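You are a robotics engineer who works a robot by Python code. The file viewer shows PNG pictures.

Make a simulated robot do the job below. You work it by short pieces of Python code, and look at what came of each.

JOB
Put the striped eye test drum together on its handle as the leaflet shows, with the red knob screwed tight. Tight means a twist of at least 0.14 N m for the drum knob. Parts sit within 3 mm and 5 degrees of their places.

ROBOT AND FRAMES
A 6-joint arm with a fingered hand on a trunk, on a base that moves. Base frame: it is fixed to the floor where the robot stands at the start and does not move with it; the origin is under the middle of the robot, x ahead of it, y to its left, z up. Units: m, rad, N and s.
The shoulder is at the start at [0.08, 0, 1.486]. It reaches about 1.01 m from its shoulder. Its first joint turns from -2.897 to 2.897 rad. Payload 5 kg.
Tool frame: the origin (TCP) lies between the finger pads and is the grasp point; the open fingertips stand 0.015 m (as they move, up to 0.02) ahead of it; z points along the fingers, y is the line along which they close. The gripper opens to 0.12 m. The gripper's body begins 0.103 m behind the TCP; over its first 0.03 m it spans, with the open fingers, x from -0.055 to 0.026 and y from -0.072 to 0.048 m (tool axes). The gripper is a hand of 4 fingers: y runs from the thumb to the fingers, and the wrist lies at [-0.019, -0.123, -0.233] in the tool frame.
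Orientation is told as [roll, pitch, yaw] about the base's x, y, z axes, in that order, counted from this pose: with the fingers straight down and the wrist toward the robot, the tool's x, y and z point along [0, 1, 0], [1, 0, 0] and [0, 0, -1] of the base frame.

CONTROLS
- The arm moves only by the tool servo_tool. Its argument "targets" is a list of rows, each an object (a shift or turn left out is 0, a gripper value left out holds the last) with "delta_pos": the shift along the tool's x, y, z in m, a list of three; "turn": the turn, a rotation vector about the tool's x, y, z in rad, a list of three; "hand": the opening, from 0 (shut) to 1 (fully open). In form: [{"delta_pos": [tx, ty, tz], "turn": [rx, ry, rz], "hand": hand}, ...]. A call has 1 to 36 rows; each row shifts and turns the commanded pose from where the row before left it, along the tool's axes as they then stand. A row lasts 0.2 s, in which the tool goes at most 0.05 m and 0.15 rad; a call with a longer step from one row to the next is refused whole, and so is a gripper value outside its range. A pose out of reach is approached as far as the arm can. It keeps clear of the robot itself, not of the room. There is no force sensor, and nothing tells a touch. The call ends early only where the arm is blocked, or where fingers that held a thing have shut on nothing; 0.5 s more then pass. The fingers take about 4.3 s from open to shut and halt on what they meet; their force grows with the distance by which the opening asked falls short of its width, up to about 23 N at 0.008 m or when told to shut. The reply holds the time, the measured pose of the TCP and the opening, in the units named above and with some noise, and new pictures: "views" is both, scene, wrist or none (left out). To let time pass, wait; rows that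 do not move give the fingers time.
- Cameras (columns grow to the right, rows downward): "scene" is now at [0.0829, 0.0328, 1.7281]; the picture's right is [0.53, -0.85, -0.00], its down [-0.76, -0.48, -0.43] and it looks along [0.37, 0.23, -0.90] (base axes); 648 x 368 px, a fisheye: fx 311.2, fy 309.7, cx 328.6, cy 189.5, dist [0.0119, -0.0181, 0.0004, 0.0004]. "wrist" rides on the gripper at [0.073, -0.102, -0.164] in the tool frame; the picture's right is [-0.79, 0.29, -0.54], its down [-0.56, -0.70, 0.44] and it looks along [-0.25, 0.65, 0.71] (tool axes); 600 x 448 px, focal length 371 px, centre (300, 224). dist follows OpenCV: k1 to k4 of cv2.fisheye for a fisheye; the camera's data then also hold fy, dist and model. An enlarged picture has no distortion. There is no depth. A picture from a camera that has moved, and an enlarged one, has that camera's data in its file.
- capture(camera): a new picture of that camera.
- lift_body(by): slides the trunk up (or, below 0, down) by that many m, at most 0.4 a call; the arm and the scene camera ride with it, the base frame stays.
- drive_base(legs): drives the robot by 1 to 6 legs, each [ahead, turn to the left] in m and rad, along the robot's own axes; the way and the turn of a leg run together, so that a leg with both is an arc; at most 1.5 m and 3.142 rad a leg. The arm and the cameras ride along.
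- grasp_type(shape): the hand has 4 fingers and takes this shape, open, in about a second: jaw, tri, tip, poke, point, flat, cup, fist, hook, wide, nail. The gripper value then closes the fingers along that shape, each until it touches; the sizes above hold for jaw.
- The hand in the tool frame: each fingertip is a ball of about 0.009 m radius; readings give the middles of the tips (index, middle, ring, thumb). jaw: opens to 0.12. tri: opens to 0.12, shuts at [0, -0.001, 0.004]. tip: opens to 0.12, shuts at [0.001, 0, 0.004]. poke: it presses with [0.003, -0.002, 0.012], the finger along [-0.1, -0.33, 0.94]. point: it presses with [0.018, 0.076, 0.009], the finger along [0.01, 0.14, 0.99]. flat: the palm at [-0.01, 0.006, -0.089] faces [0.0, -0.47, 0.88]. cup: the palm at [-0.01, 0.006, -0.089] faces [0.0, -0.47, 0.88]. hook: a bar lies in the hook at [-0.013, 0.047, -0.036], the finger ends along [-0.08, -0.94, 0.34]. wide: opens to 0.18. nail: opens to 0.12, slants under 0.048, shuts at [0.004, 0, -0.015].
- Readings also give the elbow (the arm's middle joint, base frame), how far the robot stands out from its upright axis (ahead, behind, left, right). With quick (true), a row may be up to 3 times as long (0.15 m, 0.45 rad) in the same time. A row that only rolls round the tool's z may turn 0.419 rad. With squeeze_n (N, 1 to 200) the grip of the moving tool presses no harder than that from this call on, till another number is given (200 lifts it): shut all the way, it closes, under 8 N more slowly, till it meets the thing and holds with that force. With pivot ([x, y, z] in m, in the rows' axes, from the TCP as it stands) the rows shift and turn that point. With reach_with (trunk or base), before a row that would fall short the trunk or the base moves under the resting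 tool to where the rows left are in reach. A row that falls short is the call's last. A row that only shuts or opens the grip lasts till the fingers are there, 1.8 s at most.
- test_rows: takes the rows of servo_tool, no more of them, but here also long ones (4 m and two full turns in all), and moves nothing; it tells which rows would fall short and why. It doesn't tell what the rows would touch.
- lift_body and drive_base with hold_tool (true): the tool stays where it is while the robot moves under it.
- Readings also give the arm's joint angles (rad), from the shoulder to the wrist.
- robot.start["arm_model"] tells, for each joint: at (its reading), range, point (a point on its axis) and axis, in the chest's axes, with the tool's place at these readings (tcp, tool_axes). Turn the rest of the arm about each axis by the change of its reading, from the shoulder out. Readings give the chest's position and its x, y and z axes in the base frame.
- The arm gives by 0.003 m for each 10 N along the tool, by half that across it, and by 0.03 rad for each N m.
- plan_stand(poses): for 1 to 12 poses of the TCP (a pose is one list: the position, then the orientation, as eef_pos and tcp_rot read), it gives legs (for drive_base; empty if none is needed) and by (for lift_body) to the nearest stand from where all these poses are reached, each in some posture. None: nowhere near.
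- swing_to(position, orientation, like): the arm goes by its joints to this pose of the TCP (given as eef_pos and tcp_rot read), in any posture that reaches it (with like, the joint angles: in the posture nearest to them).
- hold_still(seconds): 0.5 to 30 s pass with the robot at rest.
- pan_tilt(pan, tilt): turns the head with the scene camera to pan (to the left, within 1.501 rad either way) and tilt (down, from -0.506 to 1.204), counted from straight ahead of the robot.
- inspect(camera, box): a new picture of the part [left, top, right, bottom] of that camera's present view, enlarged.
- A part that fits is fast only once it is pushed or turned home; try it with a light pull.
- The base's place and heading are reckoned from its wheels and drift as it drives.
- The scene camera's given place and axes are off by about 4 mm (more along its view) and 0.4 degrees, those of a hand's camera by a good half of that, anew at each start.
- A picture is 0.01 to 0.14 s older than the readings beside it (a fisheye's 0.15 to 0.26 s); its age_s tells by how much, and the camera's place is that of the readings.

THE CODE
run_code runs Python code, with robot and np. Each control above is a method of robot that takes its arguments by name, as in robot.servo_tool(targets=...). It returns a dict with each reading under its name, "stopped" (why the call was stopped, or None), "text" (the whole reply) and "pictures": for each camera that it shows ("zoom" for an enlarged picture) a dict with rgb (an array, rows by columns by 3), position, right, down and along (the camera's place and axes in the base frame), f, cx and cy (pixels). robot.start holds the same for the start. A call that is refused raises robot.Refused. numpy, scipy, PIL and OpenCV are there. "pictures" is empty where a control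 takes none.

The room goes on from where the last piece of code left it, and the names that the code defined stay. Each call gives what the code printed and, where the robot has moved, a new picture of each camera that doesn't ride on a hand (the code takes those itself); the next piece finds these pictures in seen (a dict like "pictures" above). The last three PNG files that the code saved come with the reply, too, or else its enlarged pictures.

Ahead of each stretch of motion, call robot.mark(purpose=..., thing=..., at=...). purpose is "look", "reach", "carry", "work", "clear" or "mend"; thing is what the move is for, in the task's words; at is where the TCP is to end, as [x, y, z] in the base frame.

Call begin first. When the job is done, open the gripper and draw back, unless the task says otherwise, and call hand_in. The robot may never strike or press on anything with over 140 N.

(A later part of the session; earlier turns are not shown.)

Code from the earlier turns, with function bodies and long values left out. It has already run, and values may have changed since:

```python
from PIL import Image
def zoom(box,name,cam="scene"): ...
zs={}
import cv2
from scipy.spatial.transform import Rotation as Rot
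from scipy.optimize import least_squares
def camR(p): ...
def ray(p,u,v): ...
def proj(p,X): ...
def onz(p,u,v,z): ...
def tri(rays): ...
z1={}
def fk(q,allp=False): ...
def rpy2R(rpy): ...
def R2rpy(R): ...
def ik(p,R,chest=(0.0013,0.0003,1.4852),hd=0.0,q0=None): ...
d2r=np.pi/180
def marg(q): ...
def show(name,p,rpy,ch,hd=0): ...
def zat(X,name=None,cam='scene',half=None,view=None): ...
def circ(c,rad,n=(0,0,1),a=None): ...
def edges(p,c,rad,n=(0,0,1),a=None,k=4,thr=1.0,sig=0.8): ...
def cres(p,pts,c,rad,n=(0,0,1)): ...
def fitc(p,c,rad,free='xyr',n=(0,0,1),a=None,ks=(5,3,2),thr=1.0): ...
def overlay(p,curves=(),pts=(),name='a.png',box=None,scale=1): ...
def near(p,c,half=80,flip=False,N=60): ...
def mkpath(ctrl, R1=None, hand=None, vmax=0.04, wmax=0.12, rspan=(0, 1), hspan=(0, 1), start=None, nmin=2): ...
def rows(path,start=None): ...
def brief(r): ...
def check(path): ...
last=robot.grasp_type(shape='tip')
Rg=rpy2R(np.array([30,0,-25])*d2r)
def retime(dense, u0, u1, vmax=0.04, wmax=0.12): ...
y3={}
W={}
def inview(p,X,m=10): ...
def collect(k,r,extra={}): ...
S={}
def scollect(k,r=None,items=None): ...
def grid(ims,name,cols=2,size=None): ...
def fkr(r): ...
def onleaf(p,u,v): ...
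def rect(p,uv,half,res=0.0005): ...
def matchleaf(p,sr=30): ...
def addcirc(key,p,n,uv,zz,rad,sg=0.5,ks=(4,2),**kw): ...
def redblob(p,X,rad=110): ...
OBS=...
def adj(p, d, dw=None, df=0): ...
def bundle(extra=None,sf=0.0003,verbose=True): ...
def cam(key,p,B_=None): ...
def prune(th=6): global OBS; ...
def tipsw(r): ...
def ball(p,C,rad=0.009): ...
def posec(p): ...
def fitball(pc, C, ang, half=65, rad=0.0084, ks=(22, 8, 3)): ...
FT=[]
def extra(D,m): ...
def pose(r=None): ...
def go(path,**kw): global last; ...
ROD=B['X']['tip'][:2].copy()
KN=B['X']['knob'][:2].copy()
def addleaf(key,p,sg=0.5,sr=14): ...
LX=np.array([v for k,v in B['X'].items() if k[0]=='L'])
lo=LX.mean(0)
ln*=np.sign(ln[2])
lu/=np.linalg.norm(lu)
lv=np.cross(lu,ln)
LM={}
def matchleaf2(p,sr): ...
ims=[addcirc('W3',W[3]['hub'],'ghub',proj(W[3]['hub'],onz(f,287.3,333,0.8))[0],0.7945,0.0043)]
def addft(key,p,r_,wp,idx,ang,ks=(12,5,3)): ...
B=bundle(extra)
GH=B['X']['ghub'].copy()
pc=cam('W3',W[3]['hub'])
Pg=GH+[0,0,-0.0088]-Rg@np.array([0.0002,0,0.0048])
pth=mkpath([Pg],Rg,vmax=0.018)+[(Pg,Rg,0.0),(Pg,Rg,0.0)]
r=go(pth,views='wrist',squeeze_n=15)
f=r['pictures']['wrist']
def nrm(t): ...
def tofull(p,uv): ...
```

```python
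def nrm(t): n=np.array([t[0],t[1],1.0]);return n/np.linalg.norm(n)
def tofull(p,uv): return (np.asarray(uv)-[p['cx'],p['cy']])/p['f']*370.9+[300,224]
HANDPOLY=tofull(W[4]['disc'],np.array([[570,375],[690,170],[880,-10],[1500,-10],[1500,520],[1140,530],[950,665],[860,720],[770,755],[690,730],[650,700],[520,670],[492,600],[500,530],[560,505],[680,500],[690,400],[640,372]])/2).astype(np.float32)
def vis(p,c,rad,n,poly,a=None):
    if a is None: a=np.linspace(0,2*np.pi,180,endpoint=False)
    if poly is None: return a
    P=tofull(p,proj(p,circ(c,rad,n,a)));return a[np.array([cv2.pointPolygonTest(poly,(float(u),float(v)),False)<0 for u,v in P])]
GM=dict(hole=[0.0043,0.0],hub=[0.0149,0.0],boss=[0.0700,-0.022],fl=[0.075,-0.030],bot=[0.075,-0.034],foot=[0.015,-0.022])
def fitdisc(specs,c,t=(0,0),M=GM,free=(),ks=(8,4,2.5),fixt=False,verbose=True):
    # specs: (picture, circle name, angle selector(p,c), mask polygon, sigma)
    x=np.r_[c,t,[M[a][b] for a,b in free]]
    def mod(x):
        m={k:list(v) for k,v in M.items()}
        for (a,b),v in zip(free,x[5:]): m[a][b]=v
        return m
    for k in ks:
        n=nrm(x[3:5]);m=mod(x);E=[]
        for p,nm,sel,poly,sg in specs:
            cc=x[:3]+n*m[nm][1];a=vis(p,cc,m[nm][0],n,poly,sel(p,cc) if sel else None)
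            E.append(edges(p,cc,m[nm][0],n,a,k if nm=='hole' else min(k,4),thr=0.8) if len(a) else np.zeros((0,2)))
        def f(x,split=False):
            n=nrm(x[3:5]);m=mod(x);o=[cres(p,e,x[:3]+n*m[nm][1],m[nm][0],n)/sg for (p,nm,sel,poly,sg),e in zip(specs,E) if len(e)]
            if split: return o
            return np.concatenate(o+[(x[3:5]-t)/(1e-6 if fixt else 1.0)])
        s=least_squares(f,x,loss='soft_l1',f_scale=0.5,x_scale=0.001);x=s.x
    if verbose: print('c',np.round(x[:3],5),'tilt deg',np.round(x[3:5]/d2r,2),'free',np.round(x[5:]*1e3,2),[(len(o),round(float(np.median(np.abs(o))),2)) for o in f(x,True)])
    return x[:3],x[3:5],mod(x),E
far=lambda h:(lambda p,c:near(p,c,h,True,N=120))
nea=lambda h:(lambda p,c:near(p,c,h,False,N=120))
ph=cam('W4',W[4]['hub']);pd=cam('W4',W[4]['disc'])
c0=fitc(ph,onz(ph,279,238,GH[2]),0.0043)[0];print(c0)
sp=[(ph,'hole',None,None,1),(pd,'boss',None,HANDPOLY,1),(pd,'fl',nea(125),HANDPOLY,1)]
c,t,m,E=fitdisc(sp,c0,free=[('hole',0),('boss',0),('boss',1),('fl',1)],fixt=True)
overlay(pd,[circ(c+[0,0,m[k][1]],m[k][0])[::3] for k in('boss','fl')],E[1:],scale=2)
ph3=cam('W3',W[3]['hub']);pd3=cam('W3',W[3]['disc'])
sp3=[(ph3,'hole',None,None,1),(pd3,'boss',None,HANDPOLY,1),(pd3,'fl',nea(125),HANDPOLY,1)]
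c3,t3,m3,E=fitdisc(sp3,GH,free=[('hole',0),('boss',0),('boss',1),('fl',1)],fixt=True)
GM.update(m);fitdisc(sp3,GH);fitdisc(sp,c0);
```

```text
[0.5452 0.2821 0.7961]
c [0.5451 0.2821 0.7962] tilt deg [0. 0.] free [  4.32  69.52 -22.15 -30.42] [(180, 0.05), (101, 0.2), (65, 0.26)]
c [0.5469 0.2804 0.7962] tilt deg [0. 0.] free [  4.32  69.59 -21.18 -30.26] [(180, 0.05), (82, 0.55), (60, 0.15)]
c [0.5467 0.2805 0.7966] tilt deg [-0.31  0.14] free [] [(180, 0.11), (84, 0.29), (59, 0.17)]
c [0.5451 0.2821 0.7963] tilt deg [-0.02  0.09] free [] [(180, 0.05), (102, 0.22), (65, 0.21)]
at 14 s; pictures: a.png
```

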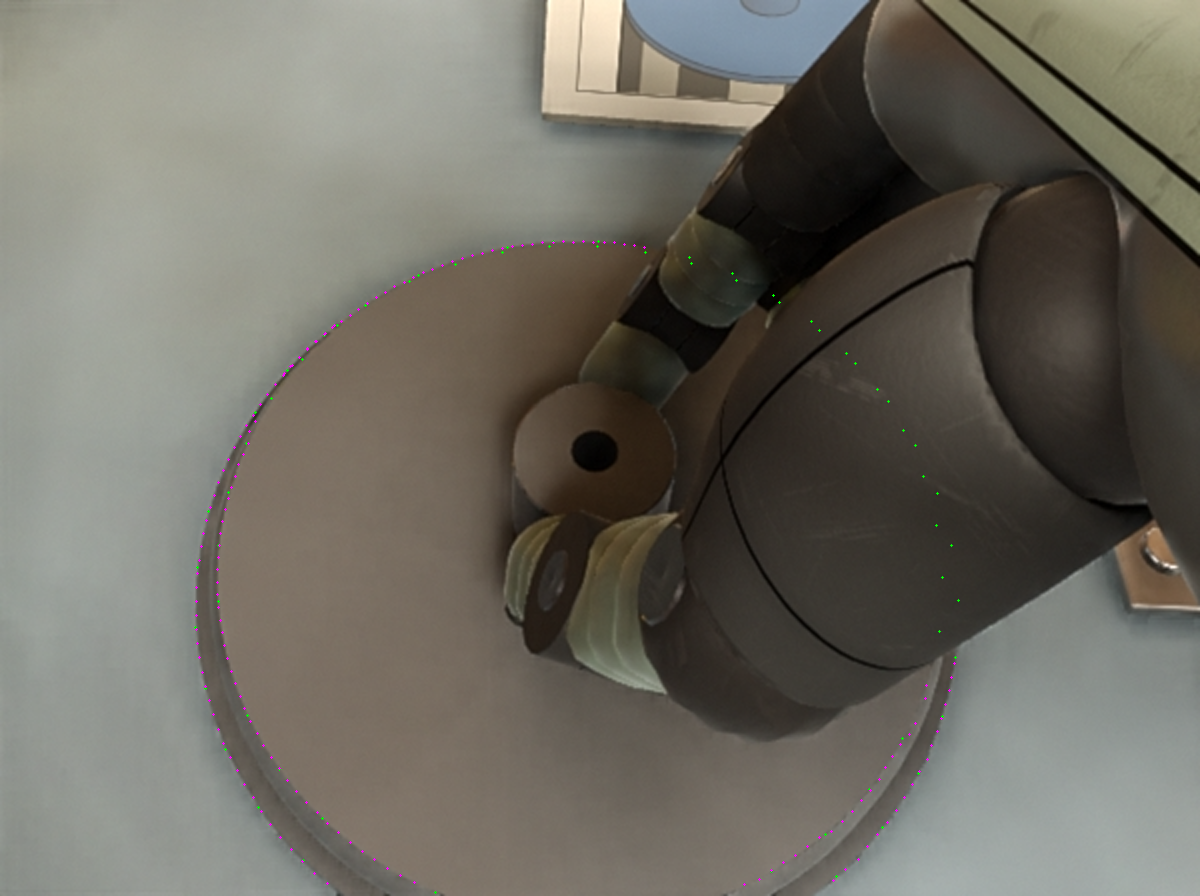

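```python
P,R=pose();hin=R.T@(c-P);nin=R.T@np.array([0,0,1.]);print(hin,nin)
TIP=B['X']['tip'].copy();ROD=TIP[:2].copy()
Rr=rpy2R(np.array([30,0,35])*d2r)
Ph=TIP+[0,0,0.034+0.018]-Rr@hin
dense=mkpath([P+[0,0.01,0.25],P+[0,0.01,0.42],[0.535,0.24,1.22],Ph+[0,0,0.045],Ph],Rr,rspan=(0.5,0.97),vmax=0.008)
def clear_rod(path,hin):
    m=9
    for Pp,Q,_ in path:
        h=Pp+Q@hin;d=np.linalg.norm(h[:2]-ROD)-0.079;v=h[2]-0.034-TIP[2];m=min(m,np.hypot(max(d,0),max(v,0)) if d>-0.06 else 9)
    return m
print('clear',clear_rod(dense,hin));check(dense[::4])
robot.mark(purpose="carry", thing="grey disc", at=[*ROD,0.916])
r=go(retime(dense,0,0.42),views='wrist')
def wdisc(k,r,hin,nin,key=None,name='a.png'):
    f=r['pictures']['wrist'];P,R=posec(f);c=P+R@hin;n=R@nin
    W[k]=dict(r=r,full=f,hub=zat(c,None,'wrist',50,f),disc=zat(c-0.025*n,None,'wrist',150,f));key=key or 'W%s'%k
    ph=cam(key,W[k]['hub']);pd=cam(key,W[k]['disc'])
    c=fitc(ph,c,0.0043,'xy',n=n,ks=(25,10,4))[0]
    sp=[(ph,'hole',None,None,1),(pd,'boss',None,HANDPOLY,1),(pd,'fl',nea(125),HANDPOLY,1)]
    c,t,m,E=fitdisc(sp,c,n[:2]/n[2],ks=(8,4,4,2.5));n=nrm(t)
    overlay(pd,[circ(c+n*m[q][1],m[q][0],n)[::3] for q in('boss','fl','hole')],E[1:],scale=2,name=name)
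    print('in hand',R.T@(c-P),R.T@n);return R.T@(c-P),R.T@n
hin,nin=wdisc(5,r,hin,nin)
```

```text
[ 0.005  -0.0029 -0.0028] [ 0.5008 -0.0002 -0.8656]
clear 0.04358213228284846
rows 18 maxerr 0.0000 minmarg 0.23 maxdq 0.21 q end [ 0.12  0.78  0.    1.34  0.79 -1.78 -0.23]
t 16.6 stop None pos [0.5442, 0.2789, 1.0217] rpy [ 30.02   0.06 -24.98] w 0.0218 
  q [-0.398, 0.443, 0.0, 1.477, -0.202, -1.134, 1.028] chest [-0.2019, -0.0006, 1.4849] [1.0, 0.0023, -0.0004] 
  tips [[0.0008, 0.0189, 0.0047], [-0.0114, -0.0031, -0.0691], [-0.0326, -0.0051, -0.078], [0.0007, -0.0229, 0.003]]
  by cam [0.5459 0.2794 1.0235] err mm [ 0.4 -1.1  1.8] mrad [-1.3 -1.   0.8]
c [0.5447 0.2833 1.0282] tilt deg [0.08 0.23] free [] [(180, 0.06), (93, 0.3), (64, 0.18)]
in hand [ 0.005  -0.0027 -0.0026] [ 0.5038  0.0008 -0.8638]
at 17 s; pictures: scene, a.png
```

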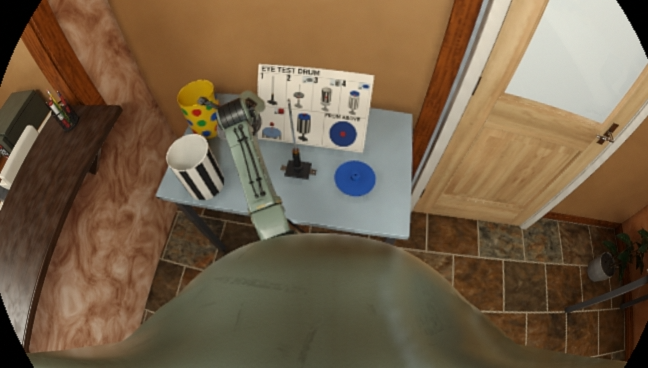

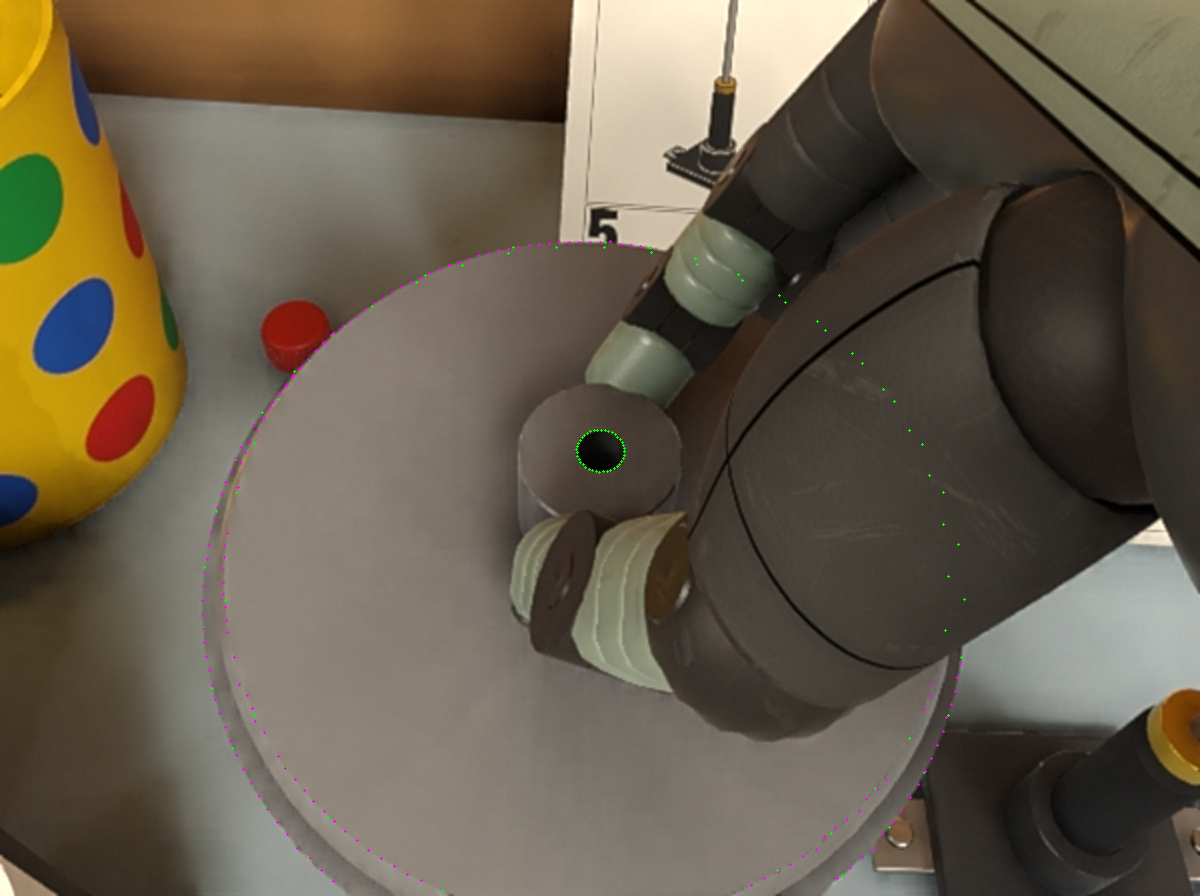

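```python
W[5]['l1']=robot.inspect(camera='wrist',box=[280,40,420,180])['pictures']['zoom'];W[5]['l2']=robot.inspect(camera='wrist',box=[420,30,600,180])['pictures']['zoom']
W[5]['base']=zat(B['X']['collar'],None,'wrist',50,W[5]['full'])
r=go(retime(dense,0.42,1.0,vmax=0.032),views='wrist')
hin,nin=wdisc(6,r,hin,nin)
Image.fromarray(W[6]['full']['rgb']).save('b.png')
scollect(6,items=dict(disc=([*ROD,1.15],36),hub=([*ROD,1.17],27),base=([*ROD,0.90],27)))
Image.fromarray(S[6]['disc']['rgb']).save('c.png')
```

```text
t 19.7 stop None pos [0.5201, 0.1072, 1.1702] rpy [30.02 -0.29 35.18] w 0.0218 
  q [0.12, 0.77, 0.0, 1.337, 0.798, -1.768, -0.248] chest [-0.2019, -0.0012, 1.4849] [1.0, 0.0023, -0.0004] 
  tips [[0.0008, 0.0189, 0.0047], [-0.0114, -0.0031, -0.0691], [-0.0326, -0.0051, -0.078], [0.0007, -0.0229, 0.003]]
  by cam [0.5213 0.1073 1.1708] err mm [ 0.   0.5 -1.4] mrad [ 3.5 -1.2  2.7]
c [0.5174 0.1082 1.1754] tilt deg [-0.41  0.19] free [] [(180, 0.06), (94, 0.16), (61, 0.15)]
in hand [ 0.005  -0.0027 -0.0025] [ 0.5077 -0.0011 -0.8615]
at 20 s; pictures: scene, a.png, b.png, c.png
```

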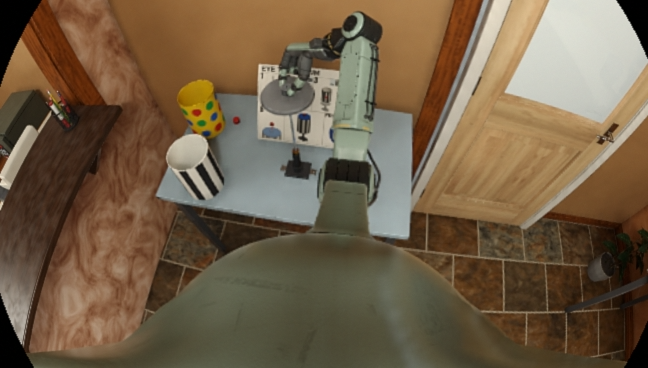

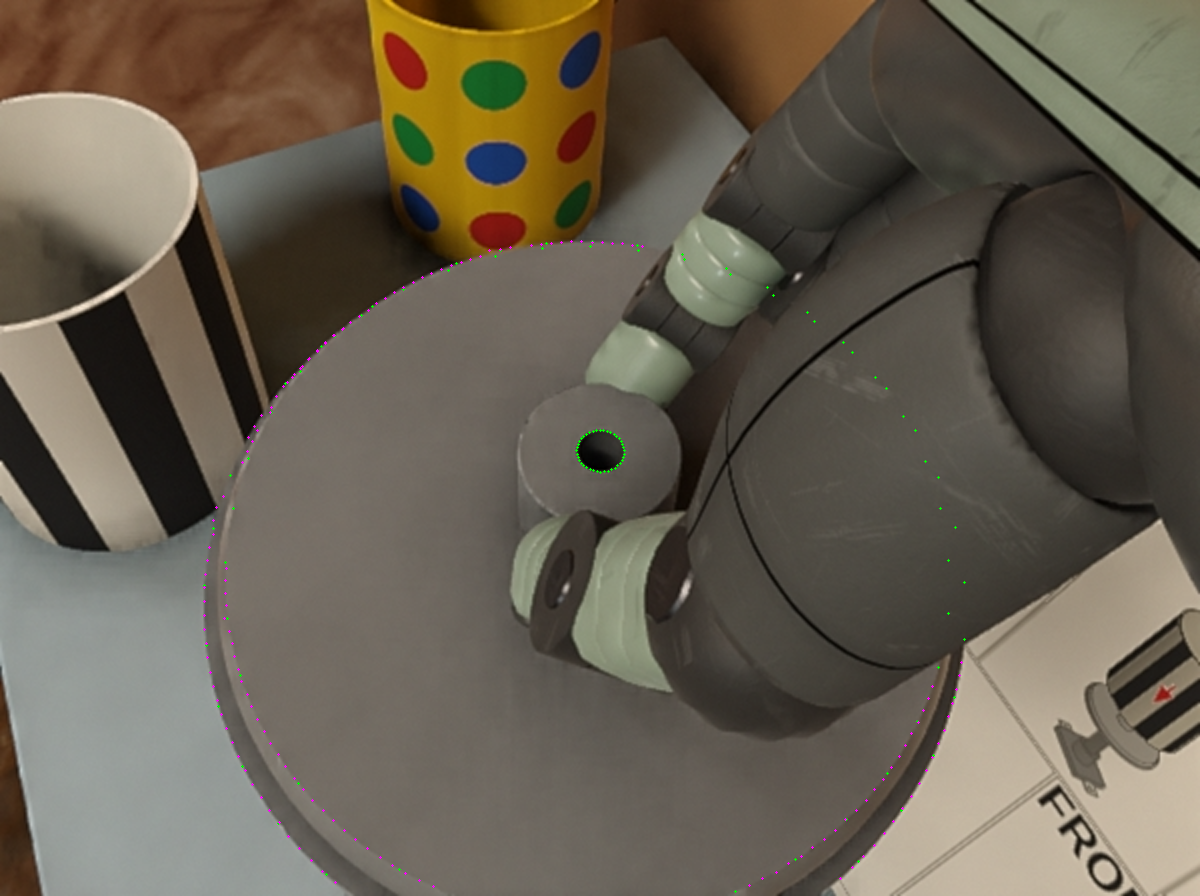

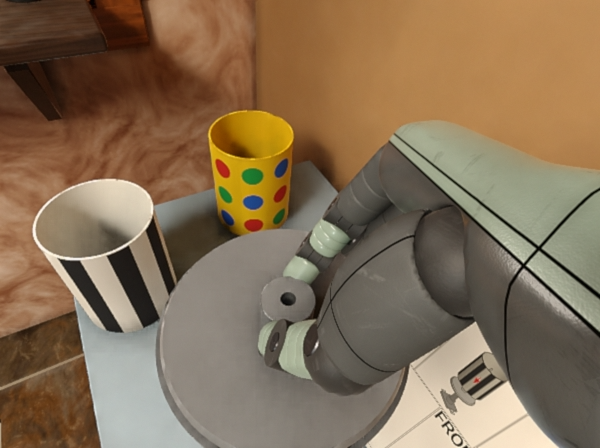

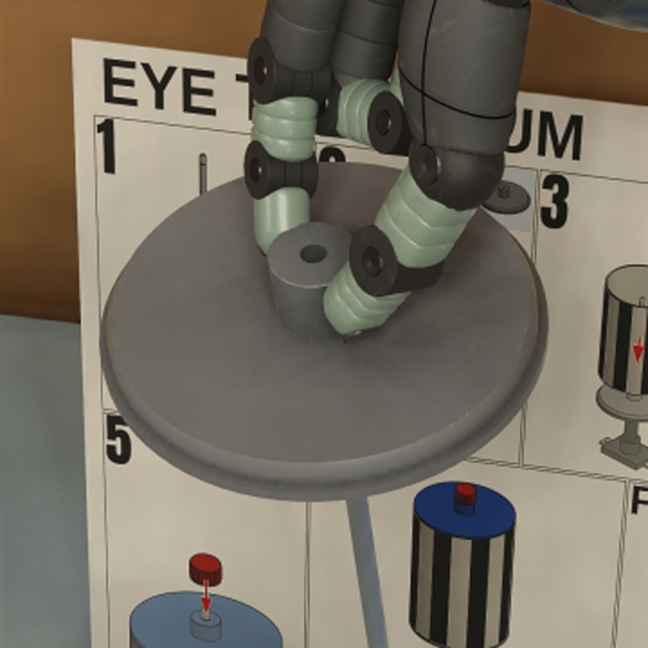

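```python
addleaf('W5',W[5]['l1']);addleaf('W5',W[5]['l2'])
W[6]['l1']=robot.inspect(camera='wrist',box=[380,320,530,448])['pictures']['zoom'];addleaf('W6',W[6]['l1'])
addleaf('S6',S[6]['disc']);addleaf('S6',S[6]['base'])
def raw_uv(key,p,X): return proj(cam(key,p),np.array(X,float))[0]
def addc(key,p,n,X,rad,sg=0.5,ks=(4,2),**kw):
    pc=cam(key,p);c,rr,pts,e=fitc(pc,np.array(X,float),rad,ks=ks,**kw);OBS.append((key,p,n,proj(pc,c)[0],sg));print(key,n,c,round(rr,5),round(e,2))
    u,v=proj(pc,c)[0];h=int(max(20,1.3*np.ptp(proj(pc,circ(c,rr)),axis=0).max()/2));return cv2.resize(overlay(pc,[circ(c,rr)[::4]],name=None,box=[u-h,v-h,u+h,v+h],scale=200/h),(400,400))
P,R=pose();c6=P+R@hin
ims=[addc('W6',W[6]['hub'],'h6',c6,0.0043),addc('S6',S[6]['hub'],'h6',c6,0.0043,ks=(7,4,2)),addc('S6',S[6]['base'],'collar',B['X']['collar'],0.0118),addc('W5',W[5]['base'],'collar',B['X']['collar'],0.0118)]
T=B['X']['ghub'][2]-0.0343;print('T',T)
pw=cam('W6',W[6]['full']);ps=cam('S3',y3['drum'])
dtop=tri([ray(pw,96,216),ray(ps,270,205)])[0];print(dtop)
W[6]['drum']=zat(dtop-[0,0,0.06],None,'wrist',90,W[6]['full']);S[6]['drum']=zat(dtop-[0,0,0.09],half=38,view=S[6]['full'])
grid(ims,'a.png',4)
grid([overlay(cam('W6',W[6]['drum']),[circ(dtop,0.075)],name=None),overlay(cam('S6',S[6]['drum']),[circ(dtop,0.075)],name=None)],'b.png')
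RNGC=[('W6',W[6]['hub'],'h6',np.linalg.norm(c6-cam('W6',W[6]['hub'])['position'])),('W3',W[3]['hub'],'ghub',np.linalg.norm(np.array([0.5468,0.2805,0.7964])-ph3['position']))]
def extra(D,m):
    out=[]
    for key,p,wk,C0,uv in FT:
        o,d=ray(adj(p,m[int(key[0] in 'WV')]),*uv);out.append(np.cross(C0-o,d)/(0.0006 if key[0] in 'WV' else 0.0012))
    for key,p,n,L in RNGC:
        out.append((np.linalg.norm(D[n]-adj(p,m[1])['position'])-L)/0.001)
    return out
B=bundle(extra)
```

```text
W5 ['LE', 'LTE', 'Lone', 'Ltwo']
W5 ['LUM', 'Lfour']
W6 ['LFR', 'Lst3']
S6 ['LE', 'Lone', 'Lkn5', 'Ltop', 'Lthree']
S6 ['Lkn5', 'Ltop', 'Lst6', 'LFR']
W6 h6 [0.5174 0.1082 1.1754] 0.00432 0.09
S6 h6 [0.5145 0.1093 1.1754] 0.0043 0.05
S6 collar [0.5175 0.1075 0.887 ] 0.01152 0.3
W5 collar [0.5175 0.1073 0.887 ] 0.01218 0.81
T 0.7617531732111394
[0.4649 0.4605 0.9596]
cost 46.4 491
scene [ 1.1  0.4 10.3 -7.1  3.9 -3.1] +- [1.1 1.1 1.1 1.2 1.  1.2]
wrist [ 0.6 -0.5 -2.1 -0.   2.2 -1.7] +- [0.4 0.4 0.9 1.1 1.1 1.1]
df [ 0. -0.] base [ 0.0014 -0.0002 -0.0016 -0.     -0.     -0.    ]
  A0 25 [ 0.1 -0.2 -0.  -0.1 -0.2 -0.5] rms 0.22
  A1 32 [-0.   0.2  0.   0.1  0.3  0.5] rms 0.22
  S2 27 [-0.1 -0.1 -0.1  0.1 -0.2  0.3] rms 0.19
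  S3 20 [ 0.  -0.1 -0.   0.1 -0.  -0.4] rms 0.1
  S4 20 [ 0.1 -0.  -0.1 -0.2 -0.  -0.1] rms 0.13
  S6 11 [-0.   0.2  0.2 -0.1  0.1 -0. ] rms 0.27
  W0 1 [-0.  0. -0.  0.  0.  0.] rms 0.05
  W1 26 [ 0.1  0.5  0.5 -0.1 -0.5 -0.2] rms 0.2
  W2 8 [ 0.2 -0.5  1.2 -0.5 -0.5  0.2] rms 0.25
  W3 7 [ 0.4 -0.4 -0.  -0.3 -0.1 -0.7] rms 0.26
  W5 7 [-0.4  0.5 -0.9  0.5  1.1  0.5] rms 2.55
  W6 3 [-0.4 -0.1 -0.6  0.5  0.2  0.5] rms 0.12
  TR [ 0.7474 -0.1603  1.025 ] [1.8 0.8 2.1]
  collar [0.5188 0.1069 0.8861] [0.6 0.4 0.9]
  ghub [0.5486 0.2797 0.795 ] [0.6 0.4 1. ]
  h6 [0.5179 0.1093 1.173 ] [0.6 0.4 0.9]
  knob [0.7662 0.3856 0.7703] [0.9 0.6 1.2]
  scrL [0.5278 0.1632 0.7683] [0.7 0.5 1.4]
  tip [0.5188 0.1069 1.1244] [0.6 0.4 0.9]
[('W5', 'collar', [6.3, -7.2])]
at 20 s; pictures: a.png, b.png
```

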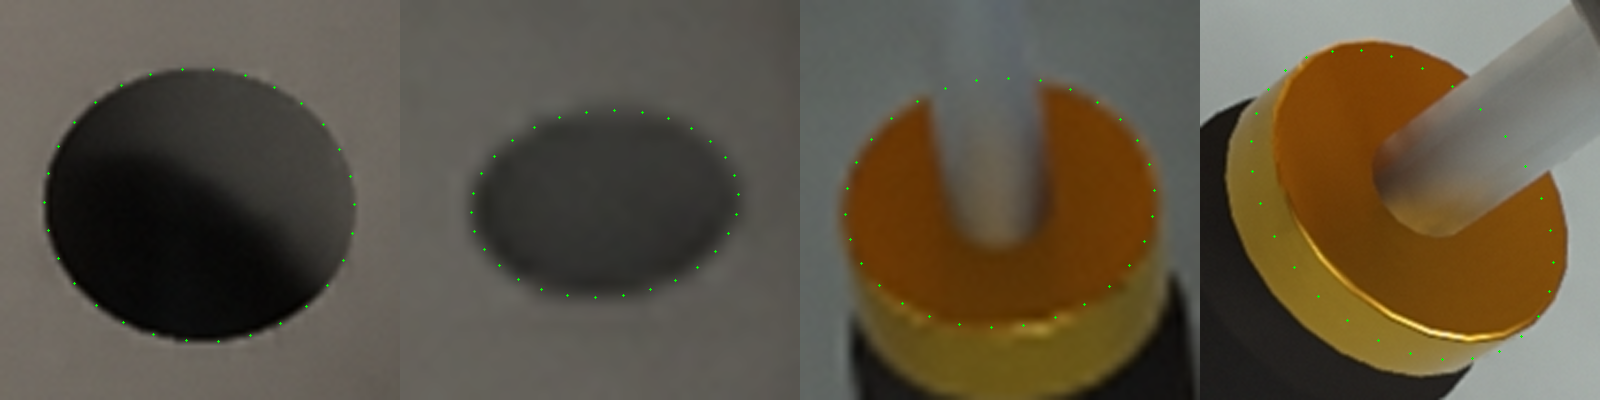

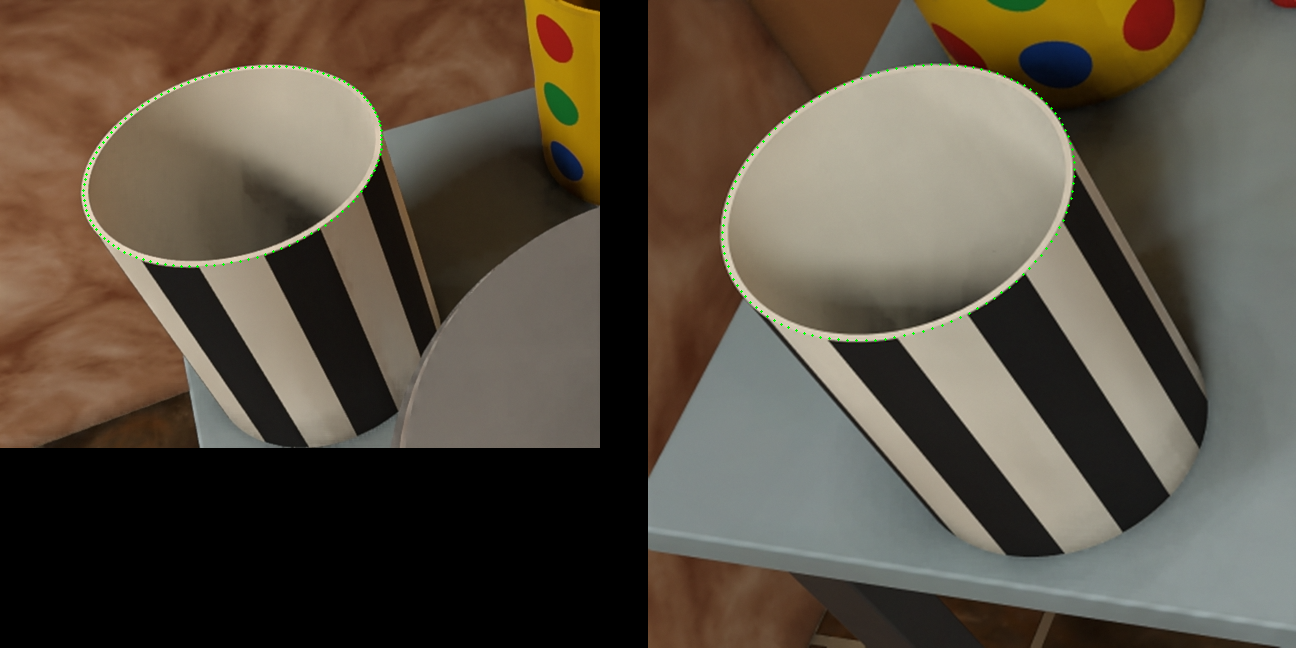

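```python
OBS=[o for o in OBS if not(o[0]=='W5' and o[2]=='collar')]
ims=[addc('W5',W[5]['base'],'collar',B['X']['collar']+[0,-0.0005,0],0.0117,ks=(6,4,2),sg=1)]
dtop[2]=0.9607
ims+=[addc('W6',W[6]['drum'],'dtop',dtop,0.075,ks=(3,2)),addc('S6',S[6]['drum'],'dtop',dtop,0.075,ks=(3,2)),addc('A0',zs['drum'],'dtop',dtop+[0.0019,0,0],0.075,ks=(3,2)),addc('A1',z1['drum'],'dtop',dtop+[0.0019,0,0],0.075,ks=(3,2))]
grid(ims,'a.png',3)
B=bundle(extra)
ph=cam('W6',W[6]['hub']);pd=cam('W6',W[6]['disc']);sh=cam('S6',S[6]['hub']);sd=cam('S6',S[6]['disc'])
spw=[(ph,'hole',None,None,1),(pd,'boss',None,HANDPOLY,1),(pd,'fl',nea(125),HANDPOLY,1)]
sps=[(sh,'hole',None,None,1),(sd,'boss',lambda p,c:np.r_[near(p,c,150,N=150)],None,1),(sd,'bot',nea(85),None,1)]
c6=B['X']['h6']
fitdisc(spw,c6);fitdisc(sps,c6);c,t,m,E=fitdisc(spw+sps,c6)
n=nrm(t);overlay(sd,[circ(c+n*m[q][1],m[q][0],n)[::3] for q in('boss','bot','hole')],E[4:],scale=2,name='b.png')
print('bottom of hole - rod',(c-0.034*n-B['X']['tip'])*1e3)
```

```text
W5 collar [0.5186 0.1064 0.8861] 0.01165 0.52
W6 dtop [0.4646 0.4592 0.9607] 0.07504 0.09
S6 dtop [0.4649 0.4597 0.9607] 0.07496 0.13
A0 dtop [0.4665 0.4596 0.9607] 0.07493 0.17
A1 dtop [0.4667 0.4593 0.9607] 0.07503 0.15
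cost 38.3 499
scene [ 1.6  0.6 10.4 -6.9  3.4 -3.5] +- [1.1 1.  1.1 1.1 0.9 1.2]
wrist [ 0.7 -0.4 -2.3  0.5  1.9 -1.8] +- [0.4 0.3 0.9 1.  1.1 1.1]
df [ 0. -0.] base [ 0.0014 -0.0003 -0.0015  0.     -0.      0.    ]
  A0 26 [ 0.1 -0.2 -0.1 -0.1 -0.2 -0.5] rms 0.22
  A1 33 [-0.1  0.2  0.1  0.2  0.3  0.5] rms 0.21
  S2 27 [-0.1 -0.1 -0.1  0.1 -0.2  0.2] rms 0.18
  S3 20 [ 0.  -0.1 -0.   0.1 -0.  -0.4] rms 0.1
  S4 20 [ 0.2 -0.  -0.1 -0.2 -0.  -0.1] rms 0.13
  S6 12 [-0.   0.2  0.2 -0.2  0.1  0.1] rms 0.26
  W0 1 [-0.  0. -0.  0.  0.  0.] rms 0.05
  W1 26 [ 0.1  0.4  0.5 -0.2 -0.4 -0.2] rms 0.2
  W2 8 [ 0.1 -0.5  1.3 -0.7 -0.3  0.4] rms 0.27
  W3 7 [ 0.4 -0.4  0.  -0.3 -0.1 -0.6] rms 0.24
  W5 7 [-0.3  0.6 -1.1  0.7  0.9  0.2] rms 0.15
  W6 4 [-0.5 -0.1 -0.5  0.6  0.2  0.4] rms 0.1
  TR [ 0.7472 -0.1601  1.0253] [1.8 0.7 2. ]
  collar [0.5187 0.1069 0.8863] [0.6 0.4 0.8]
  dtop [0.4645 0.4595 0.9608] [0.9 0.7 1.3]
  ghub [0.5485 0.2797 0.7952] [0.6 0.4 1. ]
  h6 [0.5179 0.1093 1.173 ] [0.6 0.4 0.8]
  knob [0.7659 0.3856 0.7706] [0.9 0.6 1.2]
  scrL [0.5278 0.1632 0.7685] [0.7 0.5 1.4]
  tip [0.5187 0.1069 1.1245] [0.6 0.4 0.8]
[]
c [0.5178 0.1092 1.1734] tilt deg [-0.39  0.11] free [] [(180, 0.06), (94, 0.17), (61, 0.15)]
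c [0.5188 0.1094 1.1722] tilt deg [-0.31  0.22] free [] [(180, 0.06), (118, 0.24), (118, 0.09)]
c [0.5179 0.1093 1.1731] tilt deg [-0.23  0.21] free [] [(180, 0.16), (94, 0.34), (61, 0.18), (180, 0.34), (114, 0.35), (118, 0.2)]
bottom of hole - rod [-0.6578  2.2998 14.6289]
at 20 s; pictures: a.png, b.png
```

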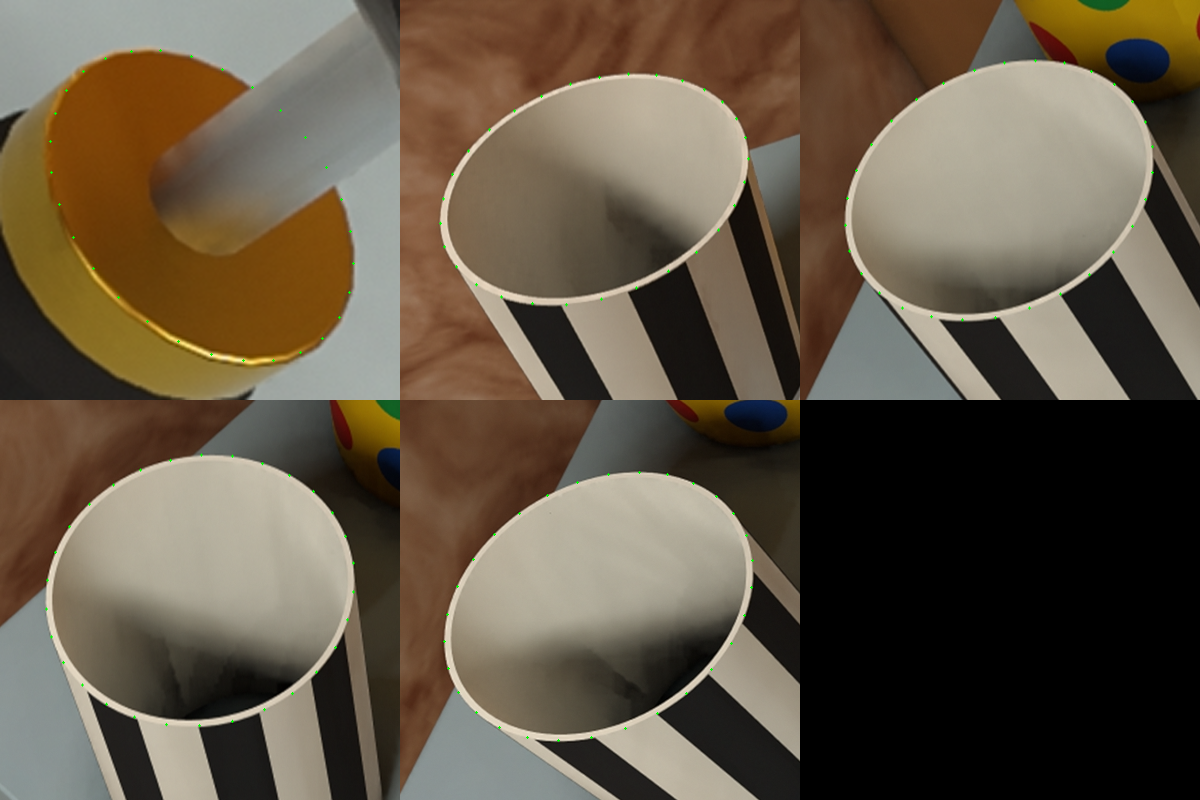

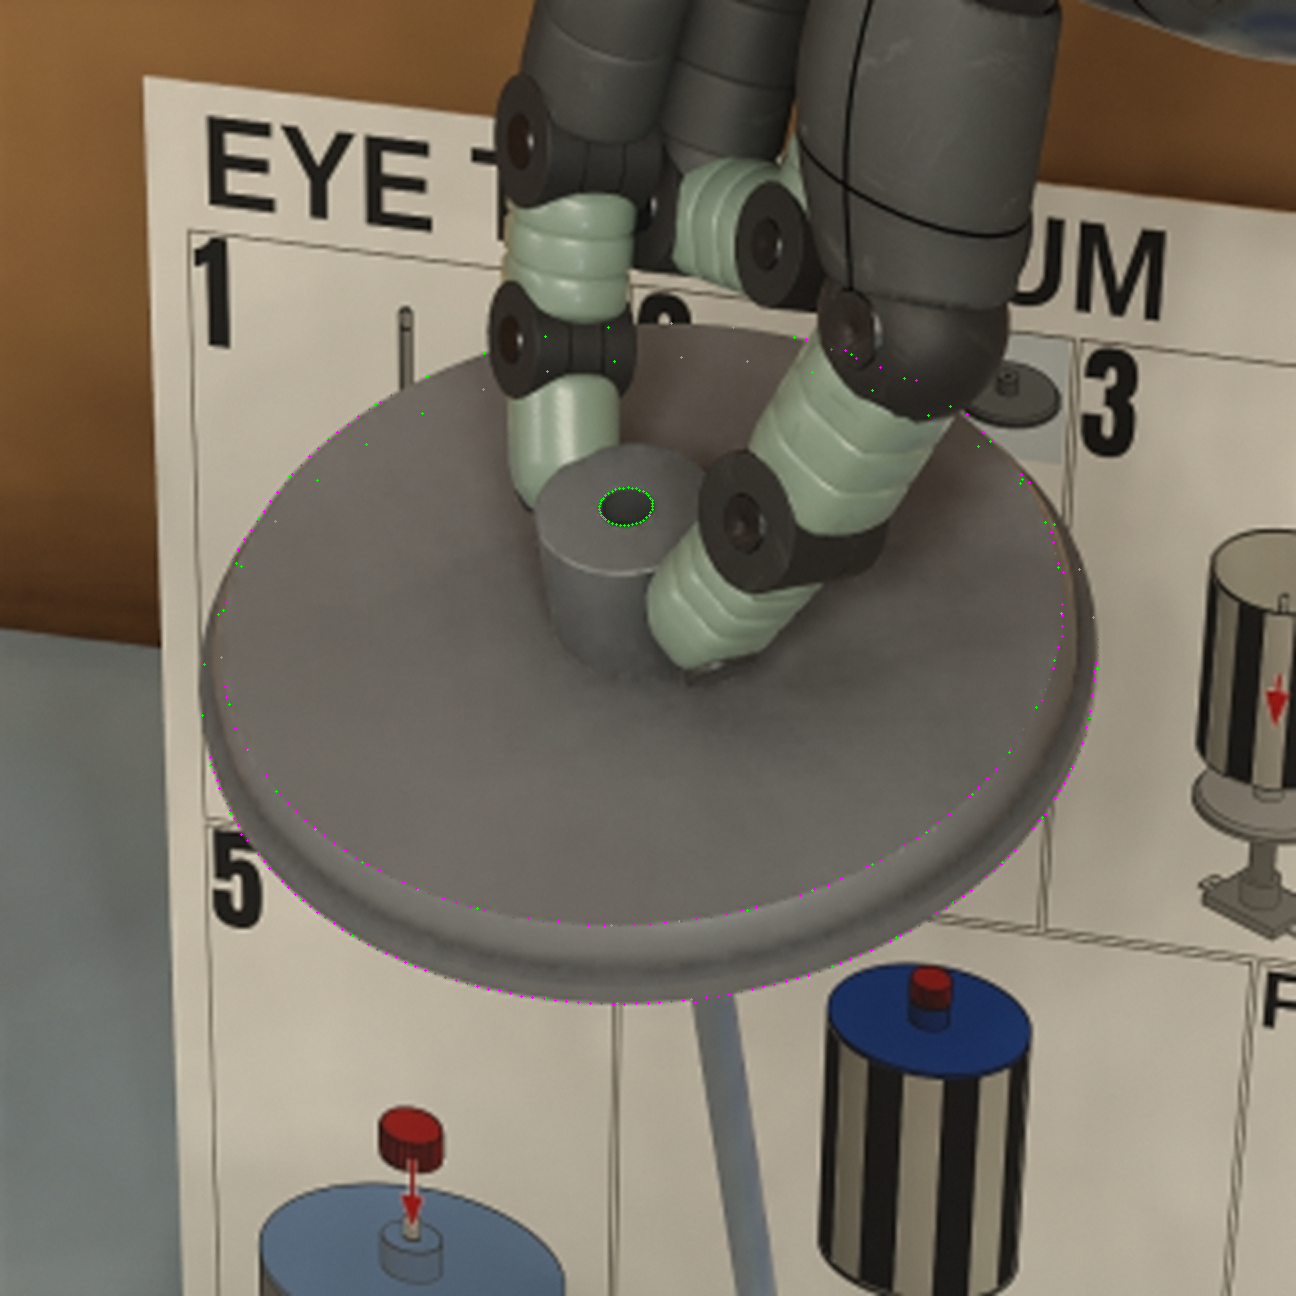

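```python
TIP=B['X']['tip'].copy();ROD=TIP[:2].copy();COL=B['X']['collar'].copy()
P,R=pose();hin=R.T@(c-P);nin=R.T@n
def rel(d,n=2,rv=(0,0,0),piv=None,hand=None,**kw):
    P,R=pose();piv=P if piv is None else piv;pth=[]
    k=np.arange(n)+.5;vv=np.minimum(1,np.minimum(k,n-k)/1.5);u=np.cumsum(vv)/vv.sum()
    for a in u:
        Q=Rot.from_rotvec(np.array(rv)*a).as_matrix();pth.append((piv+Q@(P-piv)+np.array(d)*a,Q@R,hand))
    return go(pth,**kw)
def meas(M=None,wk='W6',sk='S6',hole=True):
    global hin,nin
    f=robot.capture(camera='wrist')['pictures']['wrist'];sv=robot.capture(camera='scene')['pictures']['scene'];P,R=posec(f);c=P+R@hin;n=R@nin
    ph=cam(wk,zat(c,None,'wrist',50,f));pd=cam(wk,zat(c-0.025*n,None,'wrist',150,f));sd=cam(sk,zat(c-0.015*n,half=34,view=sv))
    spw=[(ph,'hole',None,None,1),(pd,'boss',None,HANDPOLY,1),(pd,'fl',nea(125),HANDPOLY,1)]
    sps=[(sd,'hole',None,None,1),(sd,'boss',nea(120),None,1),(sd,'bot',nea(85),None,1)]
    if not hole: spw=spw[1:];sps=sps[1:]
    c,t,m,E=fitdisc(spw+sps,c,n[:2]/n[2],ks=(10,6,4,2.5));n=nrm(t)
    print('moved in hand mm',np.round((c-P-R@hin)*1e3,2),'bottom-rod',np.round((c-0.034*n-TIP)*1e3,2))
    hin=R.T@(c-P);nin=R.T@n
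    grid([overlay(sd,[circ(c+n*m[q][1],m[q][0],n)[::4] for q in('boss','bot')],name=None),ph['rgb']],'a.png')
    return c,n
r=rel([0.0006,-0.0023,-0.0115],3,rv=np.cross(n,[0,0,1]),piv=c-0.034*n)
c,n=meas()
```

```text
t 21.4 stop None pos [0.5203, 0.1039, 1.1572] rpy [30.42  0.29 35.12] w 0.0218 
  q [0.124, 0.763, 0.0, 1.318, 0.794, -1.758, -0.265] chest [-0.202, -0.001, 1.4849] [1.0, 0.0023, -0.0003] 
  tips [[0.0008, 0.0189, 0.0047], [-0.0114, -0.0031, -0.0691], [-0.0326, -0.0051, -0.078], [0.001, -0.0236, 0.0025]]
  by cam [0.5203 0.105  1.159 ] err mm [-1.8  0.2 -0.3] mrad [-3.7  4.4  0.7]
c [0.516  0.1069 1.1633] tilt deg [2.26 0.6 ] free [] [(180, 0.25), (80, 0.85), (31, 1.58), (180, 1.17), (90, 0.62), (94, 0.4)]
moved in hand mm [-0.82 -0.09  1.93] bottom-rod [-3.99 -0.28  4.81]
at 21 s; pictures: scene, a.png
```

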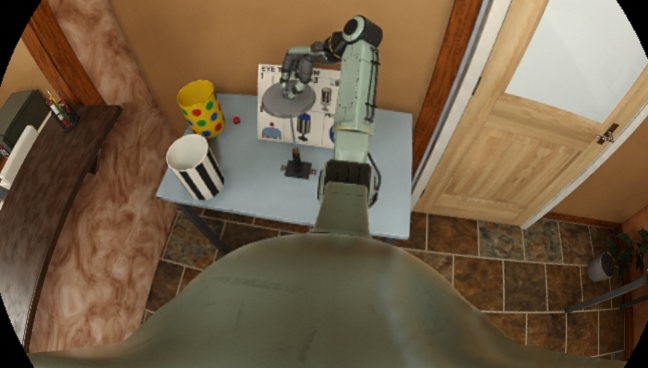

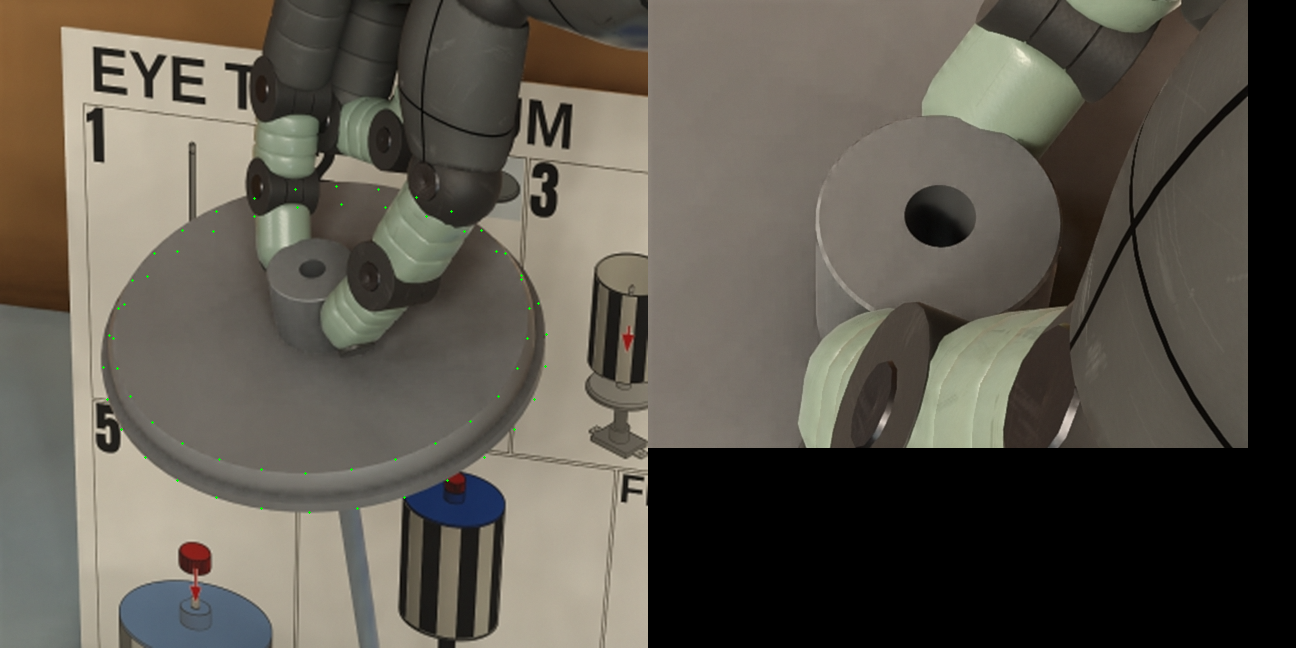

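```python
f=robot.capture(camera='wrist')['pictures']['wrist'];sv=robot.capture(camera='scene')['pictures']['scene'];P,R=posec(f)
P6,R6=posec(W[6]['full']);hin=R6.T@(B['X']['h6']-P6);nin=R6.T@nrm(np.array([-0.3,0.2])*d2r)
c=P+R@hin;n=R@nin;print('pred',c,n/d2r)
W[7]=dict(r=last,full=f,hub=zat(c,None,'wrist',50,f),disc=zat(c-0.025*n,None,'wrist',150,f),l1=robot.inspect(camera='wrist',box=[380,310,530,448])['pictures']['zoom'],drum=zat(dtop-[0,0,0.06],None,'wrist',90,f))
scollect(7,items=dict(disc=([*ROD,1.14],36),hub=([*ROD,1.16],27),base=([*ROD,0.90],27),drum=(dtop-[0,0,.09],38)))
for key,p in [('W6',W[7]['l1']),('S6',S[7]['disc']),('S6',S[7]['base'])]:
    pc=cam(key,p);print(key,{k:np.round(u-proj(pc,B['X'][k])[0],1).tolist() for k,u in matchleaf2(pc,14).items()})
print(fitc(cam('W6',W[7]['drum']),B['X']['dtop'],0.075,ks=(6,3,2))[:2],B['X']['dtop'])
ph=cam('W6',W[7]['hub']);pd=cam('W6',W[7]['disc']);sh=cam('S6',S[7]['hub']);sd=cam('S6',S[7]['disc'])
spw=[(ph,'hole',None,None,1),(pd,'boss',None,HANDPOLY,1),(pd,'fl',nea(125),HANDPOLY,1)]
sps=[(sh,'hole',None,None,1),(sd,'boss',nea(120),None,1),(sd,'bot',nea(85),None,1)]
cw,tw,m,E=fitdisc(spw,c,ks=(10,6,4,4,2.5));overlay(pd,[circ(cw+nrm(tw)*m[q][1],m[q][0],nrm(tw))[::3] for q in('boss','fl','hole')],E[1:],scale=2)
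cs,ts,m,E=fitdisc(sps,c,ks=(10,6,4,4,2.5))
```

```text
pred [0.5169 0.1071 1.1613] [ 0.1821  0.2015 57.2951]
W6 {'LFR': [-3.1, -0.3], 'Lst3': [-3.2, -0.1]}
S6 {'LE': [-1.2, 0.0], 'Lone': [-1.1, -0.1], 'Lkn5': [-0.9, 0.1], 'Lthree': [-1.0, -0.2]}
S6 {'Lkn5': [-0.8, 0.1], 'Lst6': [-0.9, -0.3], 'LFR': [-1.0, -0.4]}
(array([0.4631, 0.4598, 0.9608]), np.float64(0.07510461936402475)) [0.4645 0.4595 0.9608]
c [0.5165 0.1075 1.1619] tilt deg [1.08 0.46] free [] [(180, 0.05), (94, 0.15), (59, 0.2)]
c [0.5181 0.1078 1.1618] tilt deg [1.22 0.61] free [] [(180, 0.04), (104, 0.28), (116, 0.16)]
at 21 s; pictures: a.png
```

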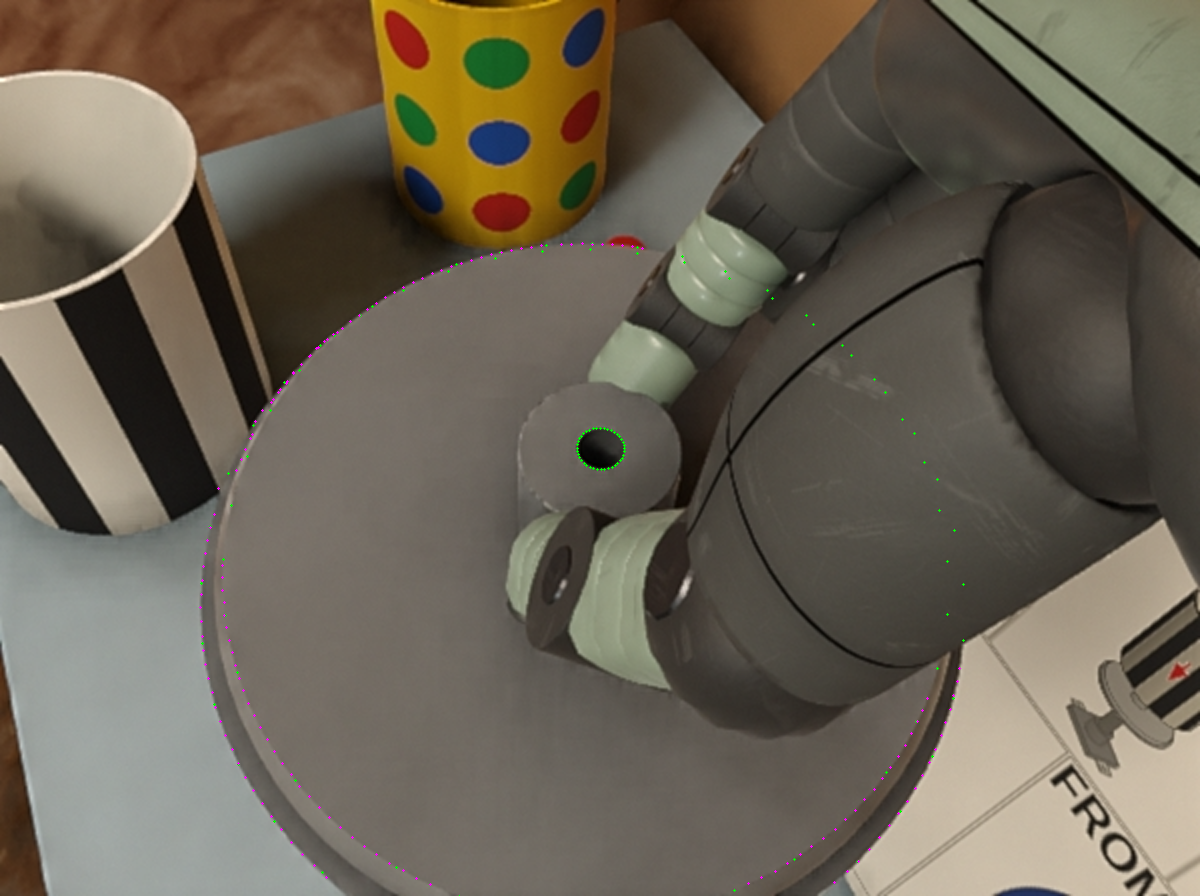

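```python
def register(key,pics,circs=()):
    B['dv'].pop(key,None);ob=[]
    for p in pics:
        for k,u in matchleaf2(cam(key,p),14).items(): ob.append((p,B['X'][k],u))
    for p,nm,rad in circs:
        pc=cam(key,p);cc,rr,_,e=fitc(pc,B['X'][nm],rad,ks=(6,3,2))
        if e<0.4 and abs(rr-rad)<0.0006: ob.append((p,B['X'][nm],proj(pc,cc)[0]))
    ci=int(key[0] in 'WV');sg=np.array([.0008]*3+[.001]*3) if ci else np.array([.0003]*3+[.0006]*3)
    s=least_squares(lambda d:np.concatenate([(proj(adj(p,B['m'][ci],d),X)[0]-u)/0.4 for p,X,u in ob]+[d/sg]),np.zeros(6),x_scale=.001,loss='soft_l1',f_scale=2)
    B['dv'][key]=s.x;print(key,len(ob),'dv',np.round(s.x*1e3,2),'res',np.round(np.abs(s.fun[:-6]).max() *0.4,2) if ob else None)
register('W7',[W[7]['l1']],[(W[7]['drum'],'dtop',0.075)]);register('S7',[S[7]['disc'],S[7]['base']],[(S[7]['drum'],'dtop',0.075),(S[7]['base'],'collar',0.0116)])
ph=cam('W7',W[7]['hub']);pd=cam('W7',W[7]['disc']);sh=cam('S7',S[7]['hub']);sd=cam('S7',S[7]['disc'])
spw=[(ph,'hole',None,None,3),(pd,'boss',None,HANDPOLY,1),(pd,'fl',nea(125),HANDPOLY,1)]
sps=[(sh,'hole',None,None,1),(sd,'boss',nea(120),None,1),(sd,'bot',nea(85),None,1)]
fitdisc(spw,cs,ts,ks=(10,6,4,2.5));fitdisc(sps,cs,ts);c,t,m,E=fitdisc(spw+sps,cs,ts,ks=(10,6,4,2.5));n=nrm(t)
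print('bottom-rod',(c-0.034*n-TIP)*1e3)
```

```text
W7 3 dv [ 0.18 -0.23 -0.17  0.    0.13 -0.92] res 0.09
S7 9 dv [-0.03 -0.06 -0.01 -0.13  0.04 -0.24] res 0.18
c [0.5173 0.1071 1.1622] tilt deg [1.08 0.49] free [] [(180, 0.02), (93, 0.15), (60, 0.2)]
c [0.5181 0.1074 1.1616] tilt deg [1.21 0.61] free [] [(180, 0.04), (104, 0.28), (116, 0.14)]
c [0.5174 0.1072 1.1623] tilt deg [1.34 0.61] free [] [(180, 0.29), (96, 0.16), (59, 0.38), (180, 0.06), (101, 0.32), (118, 0.24)]
bottom-rod [-2.081  -0.009   3.8391]
at 21 s; pictures: none, as the robot has not moved
```

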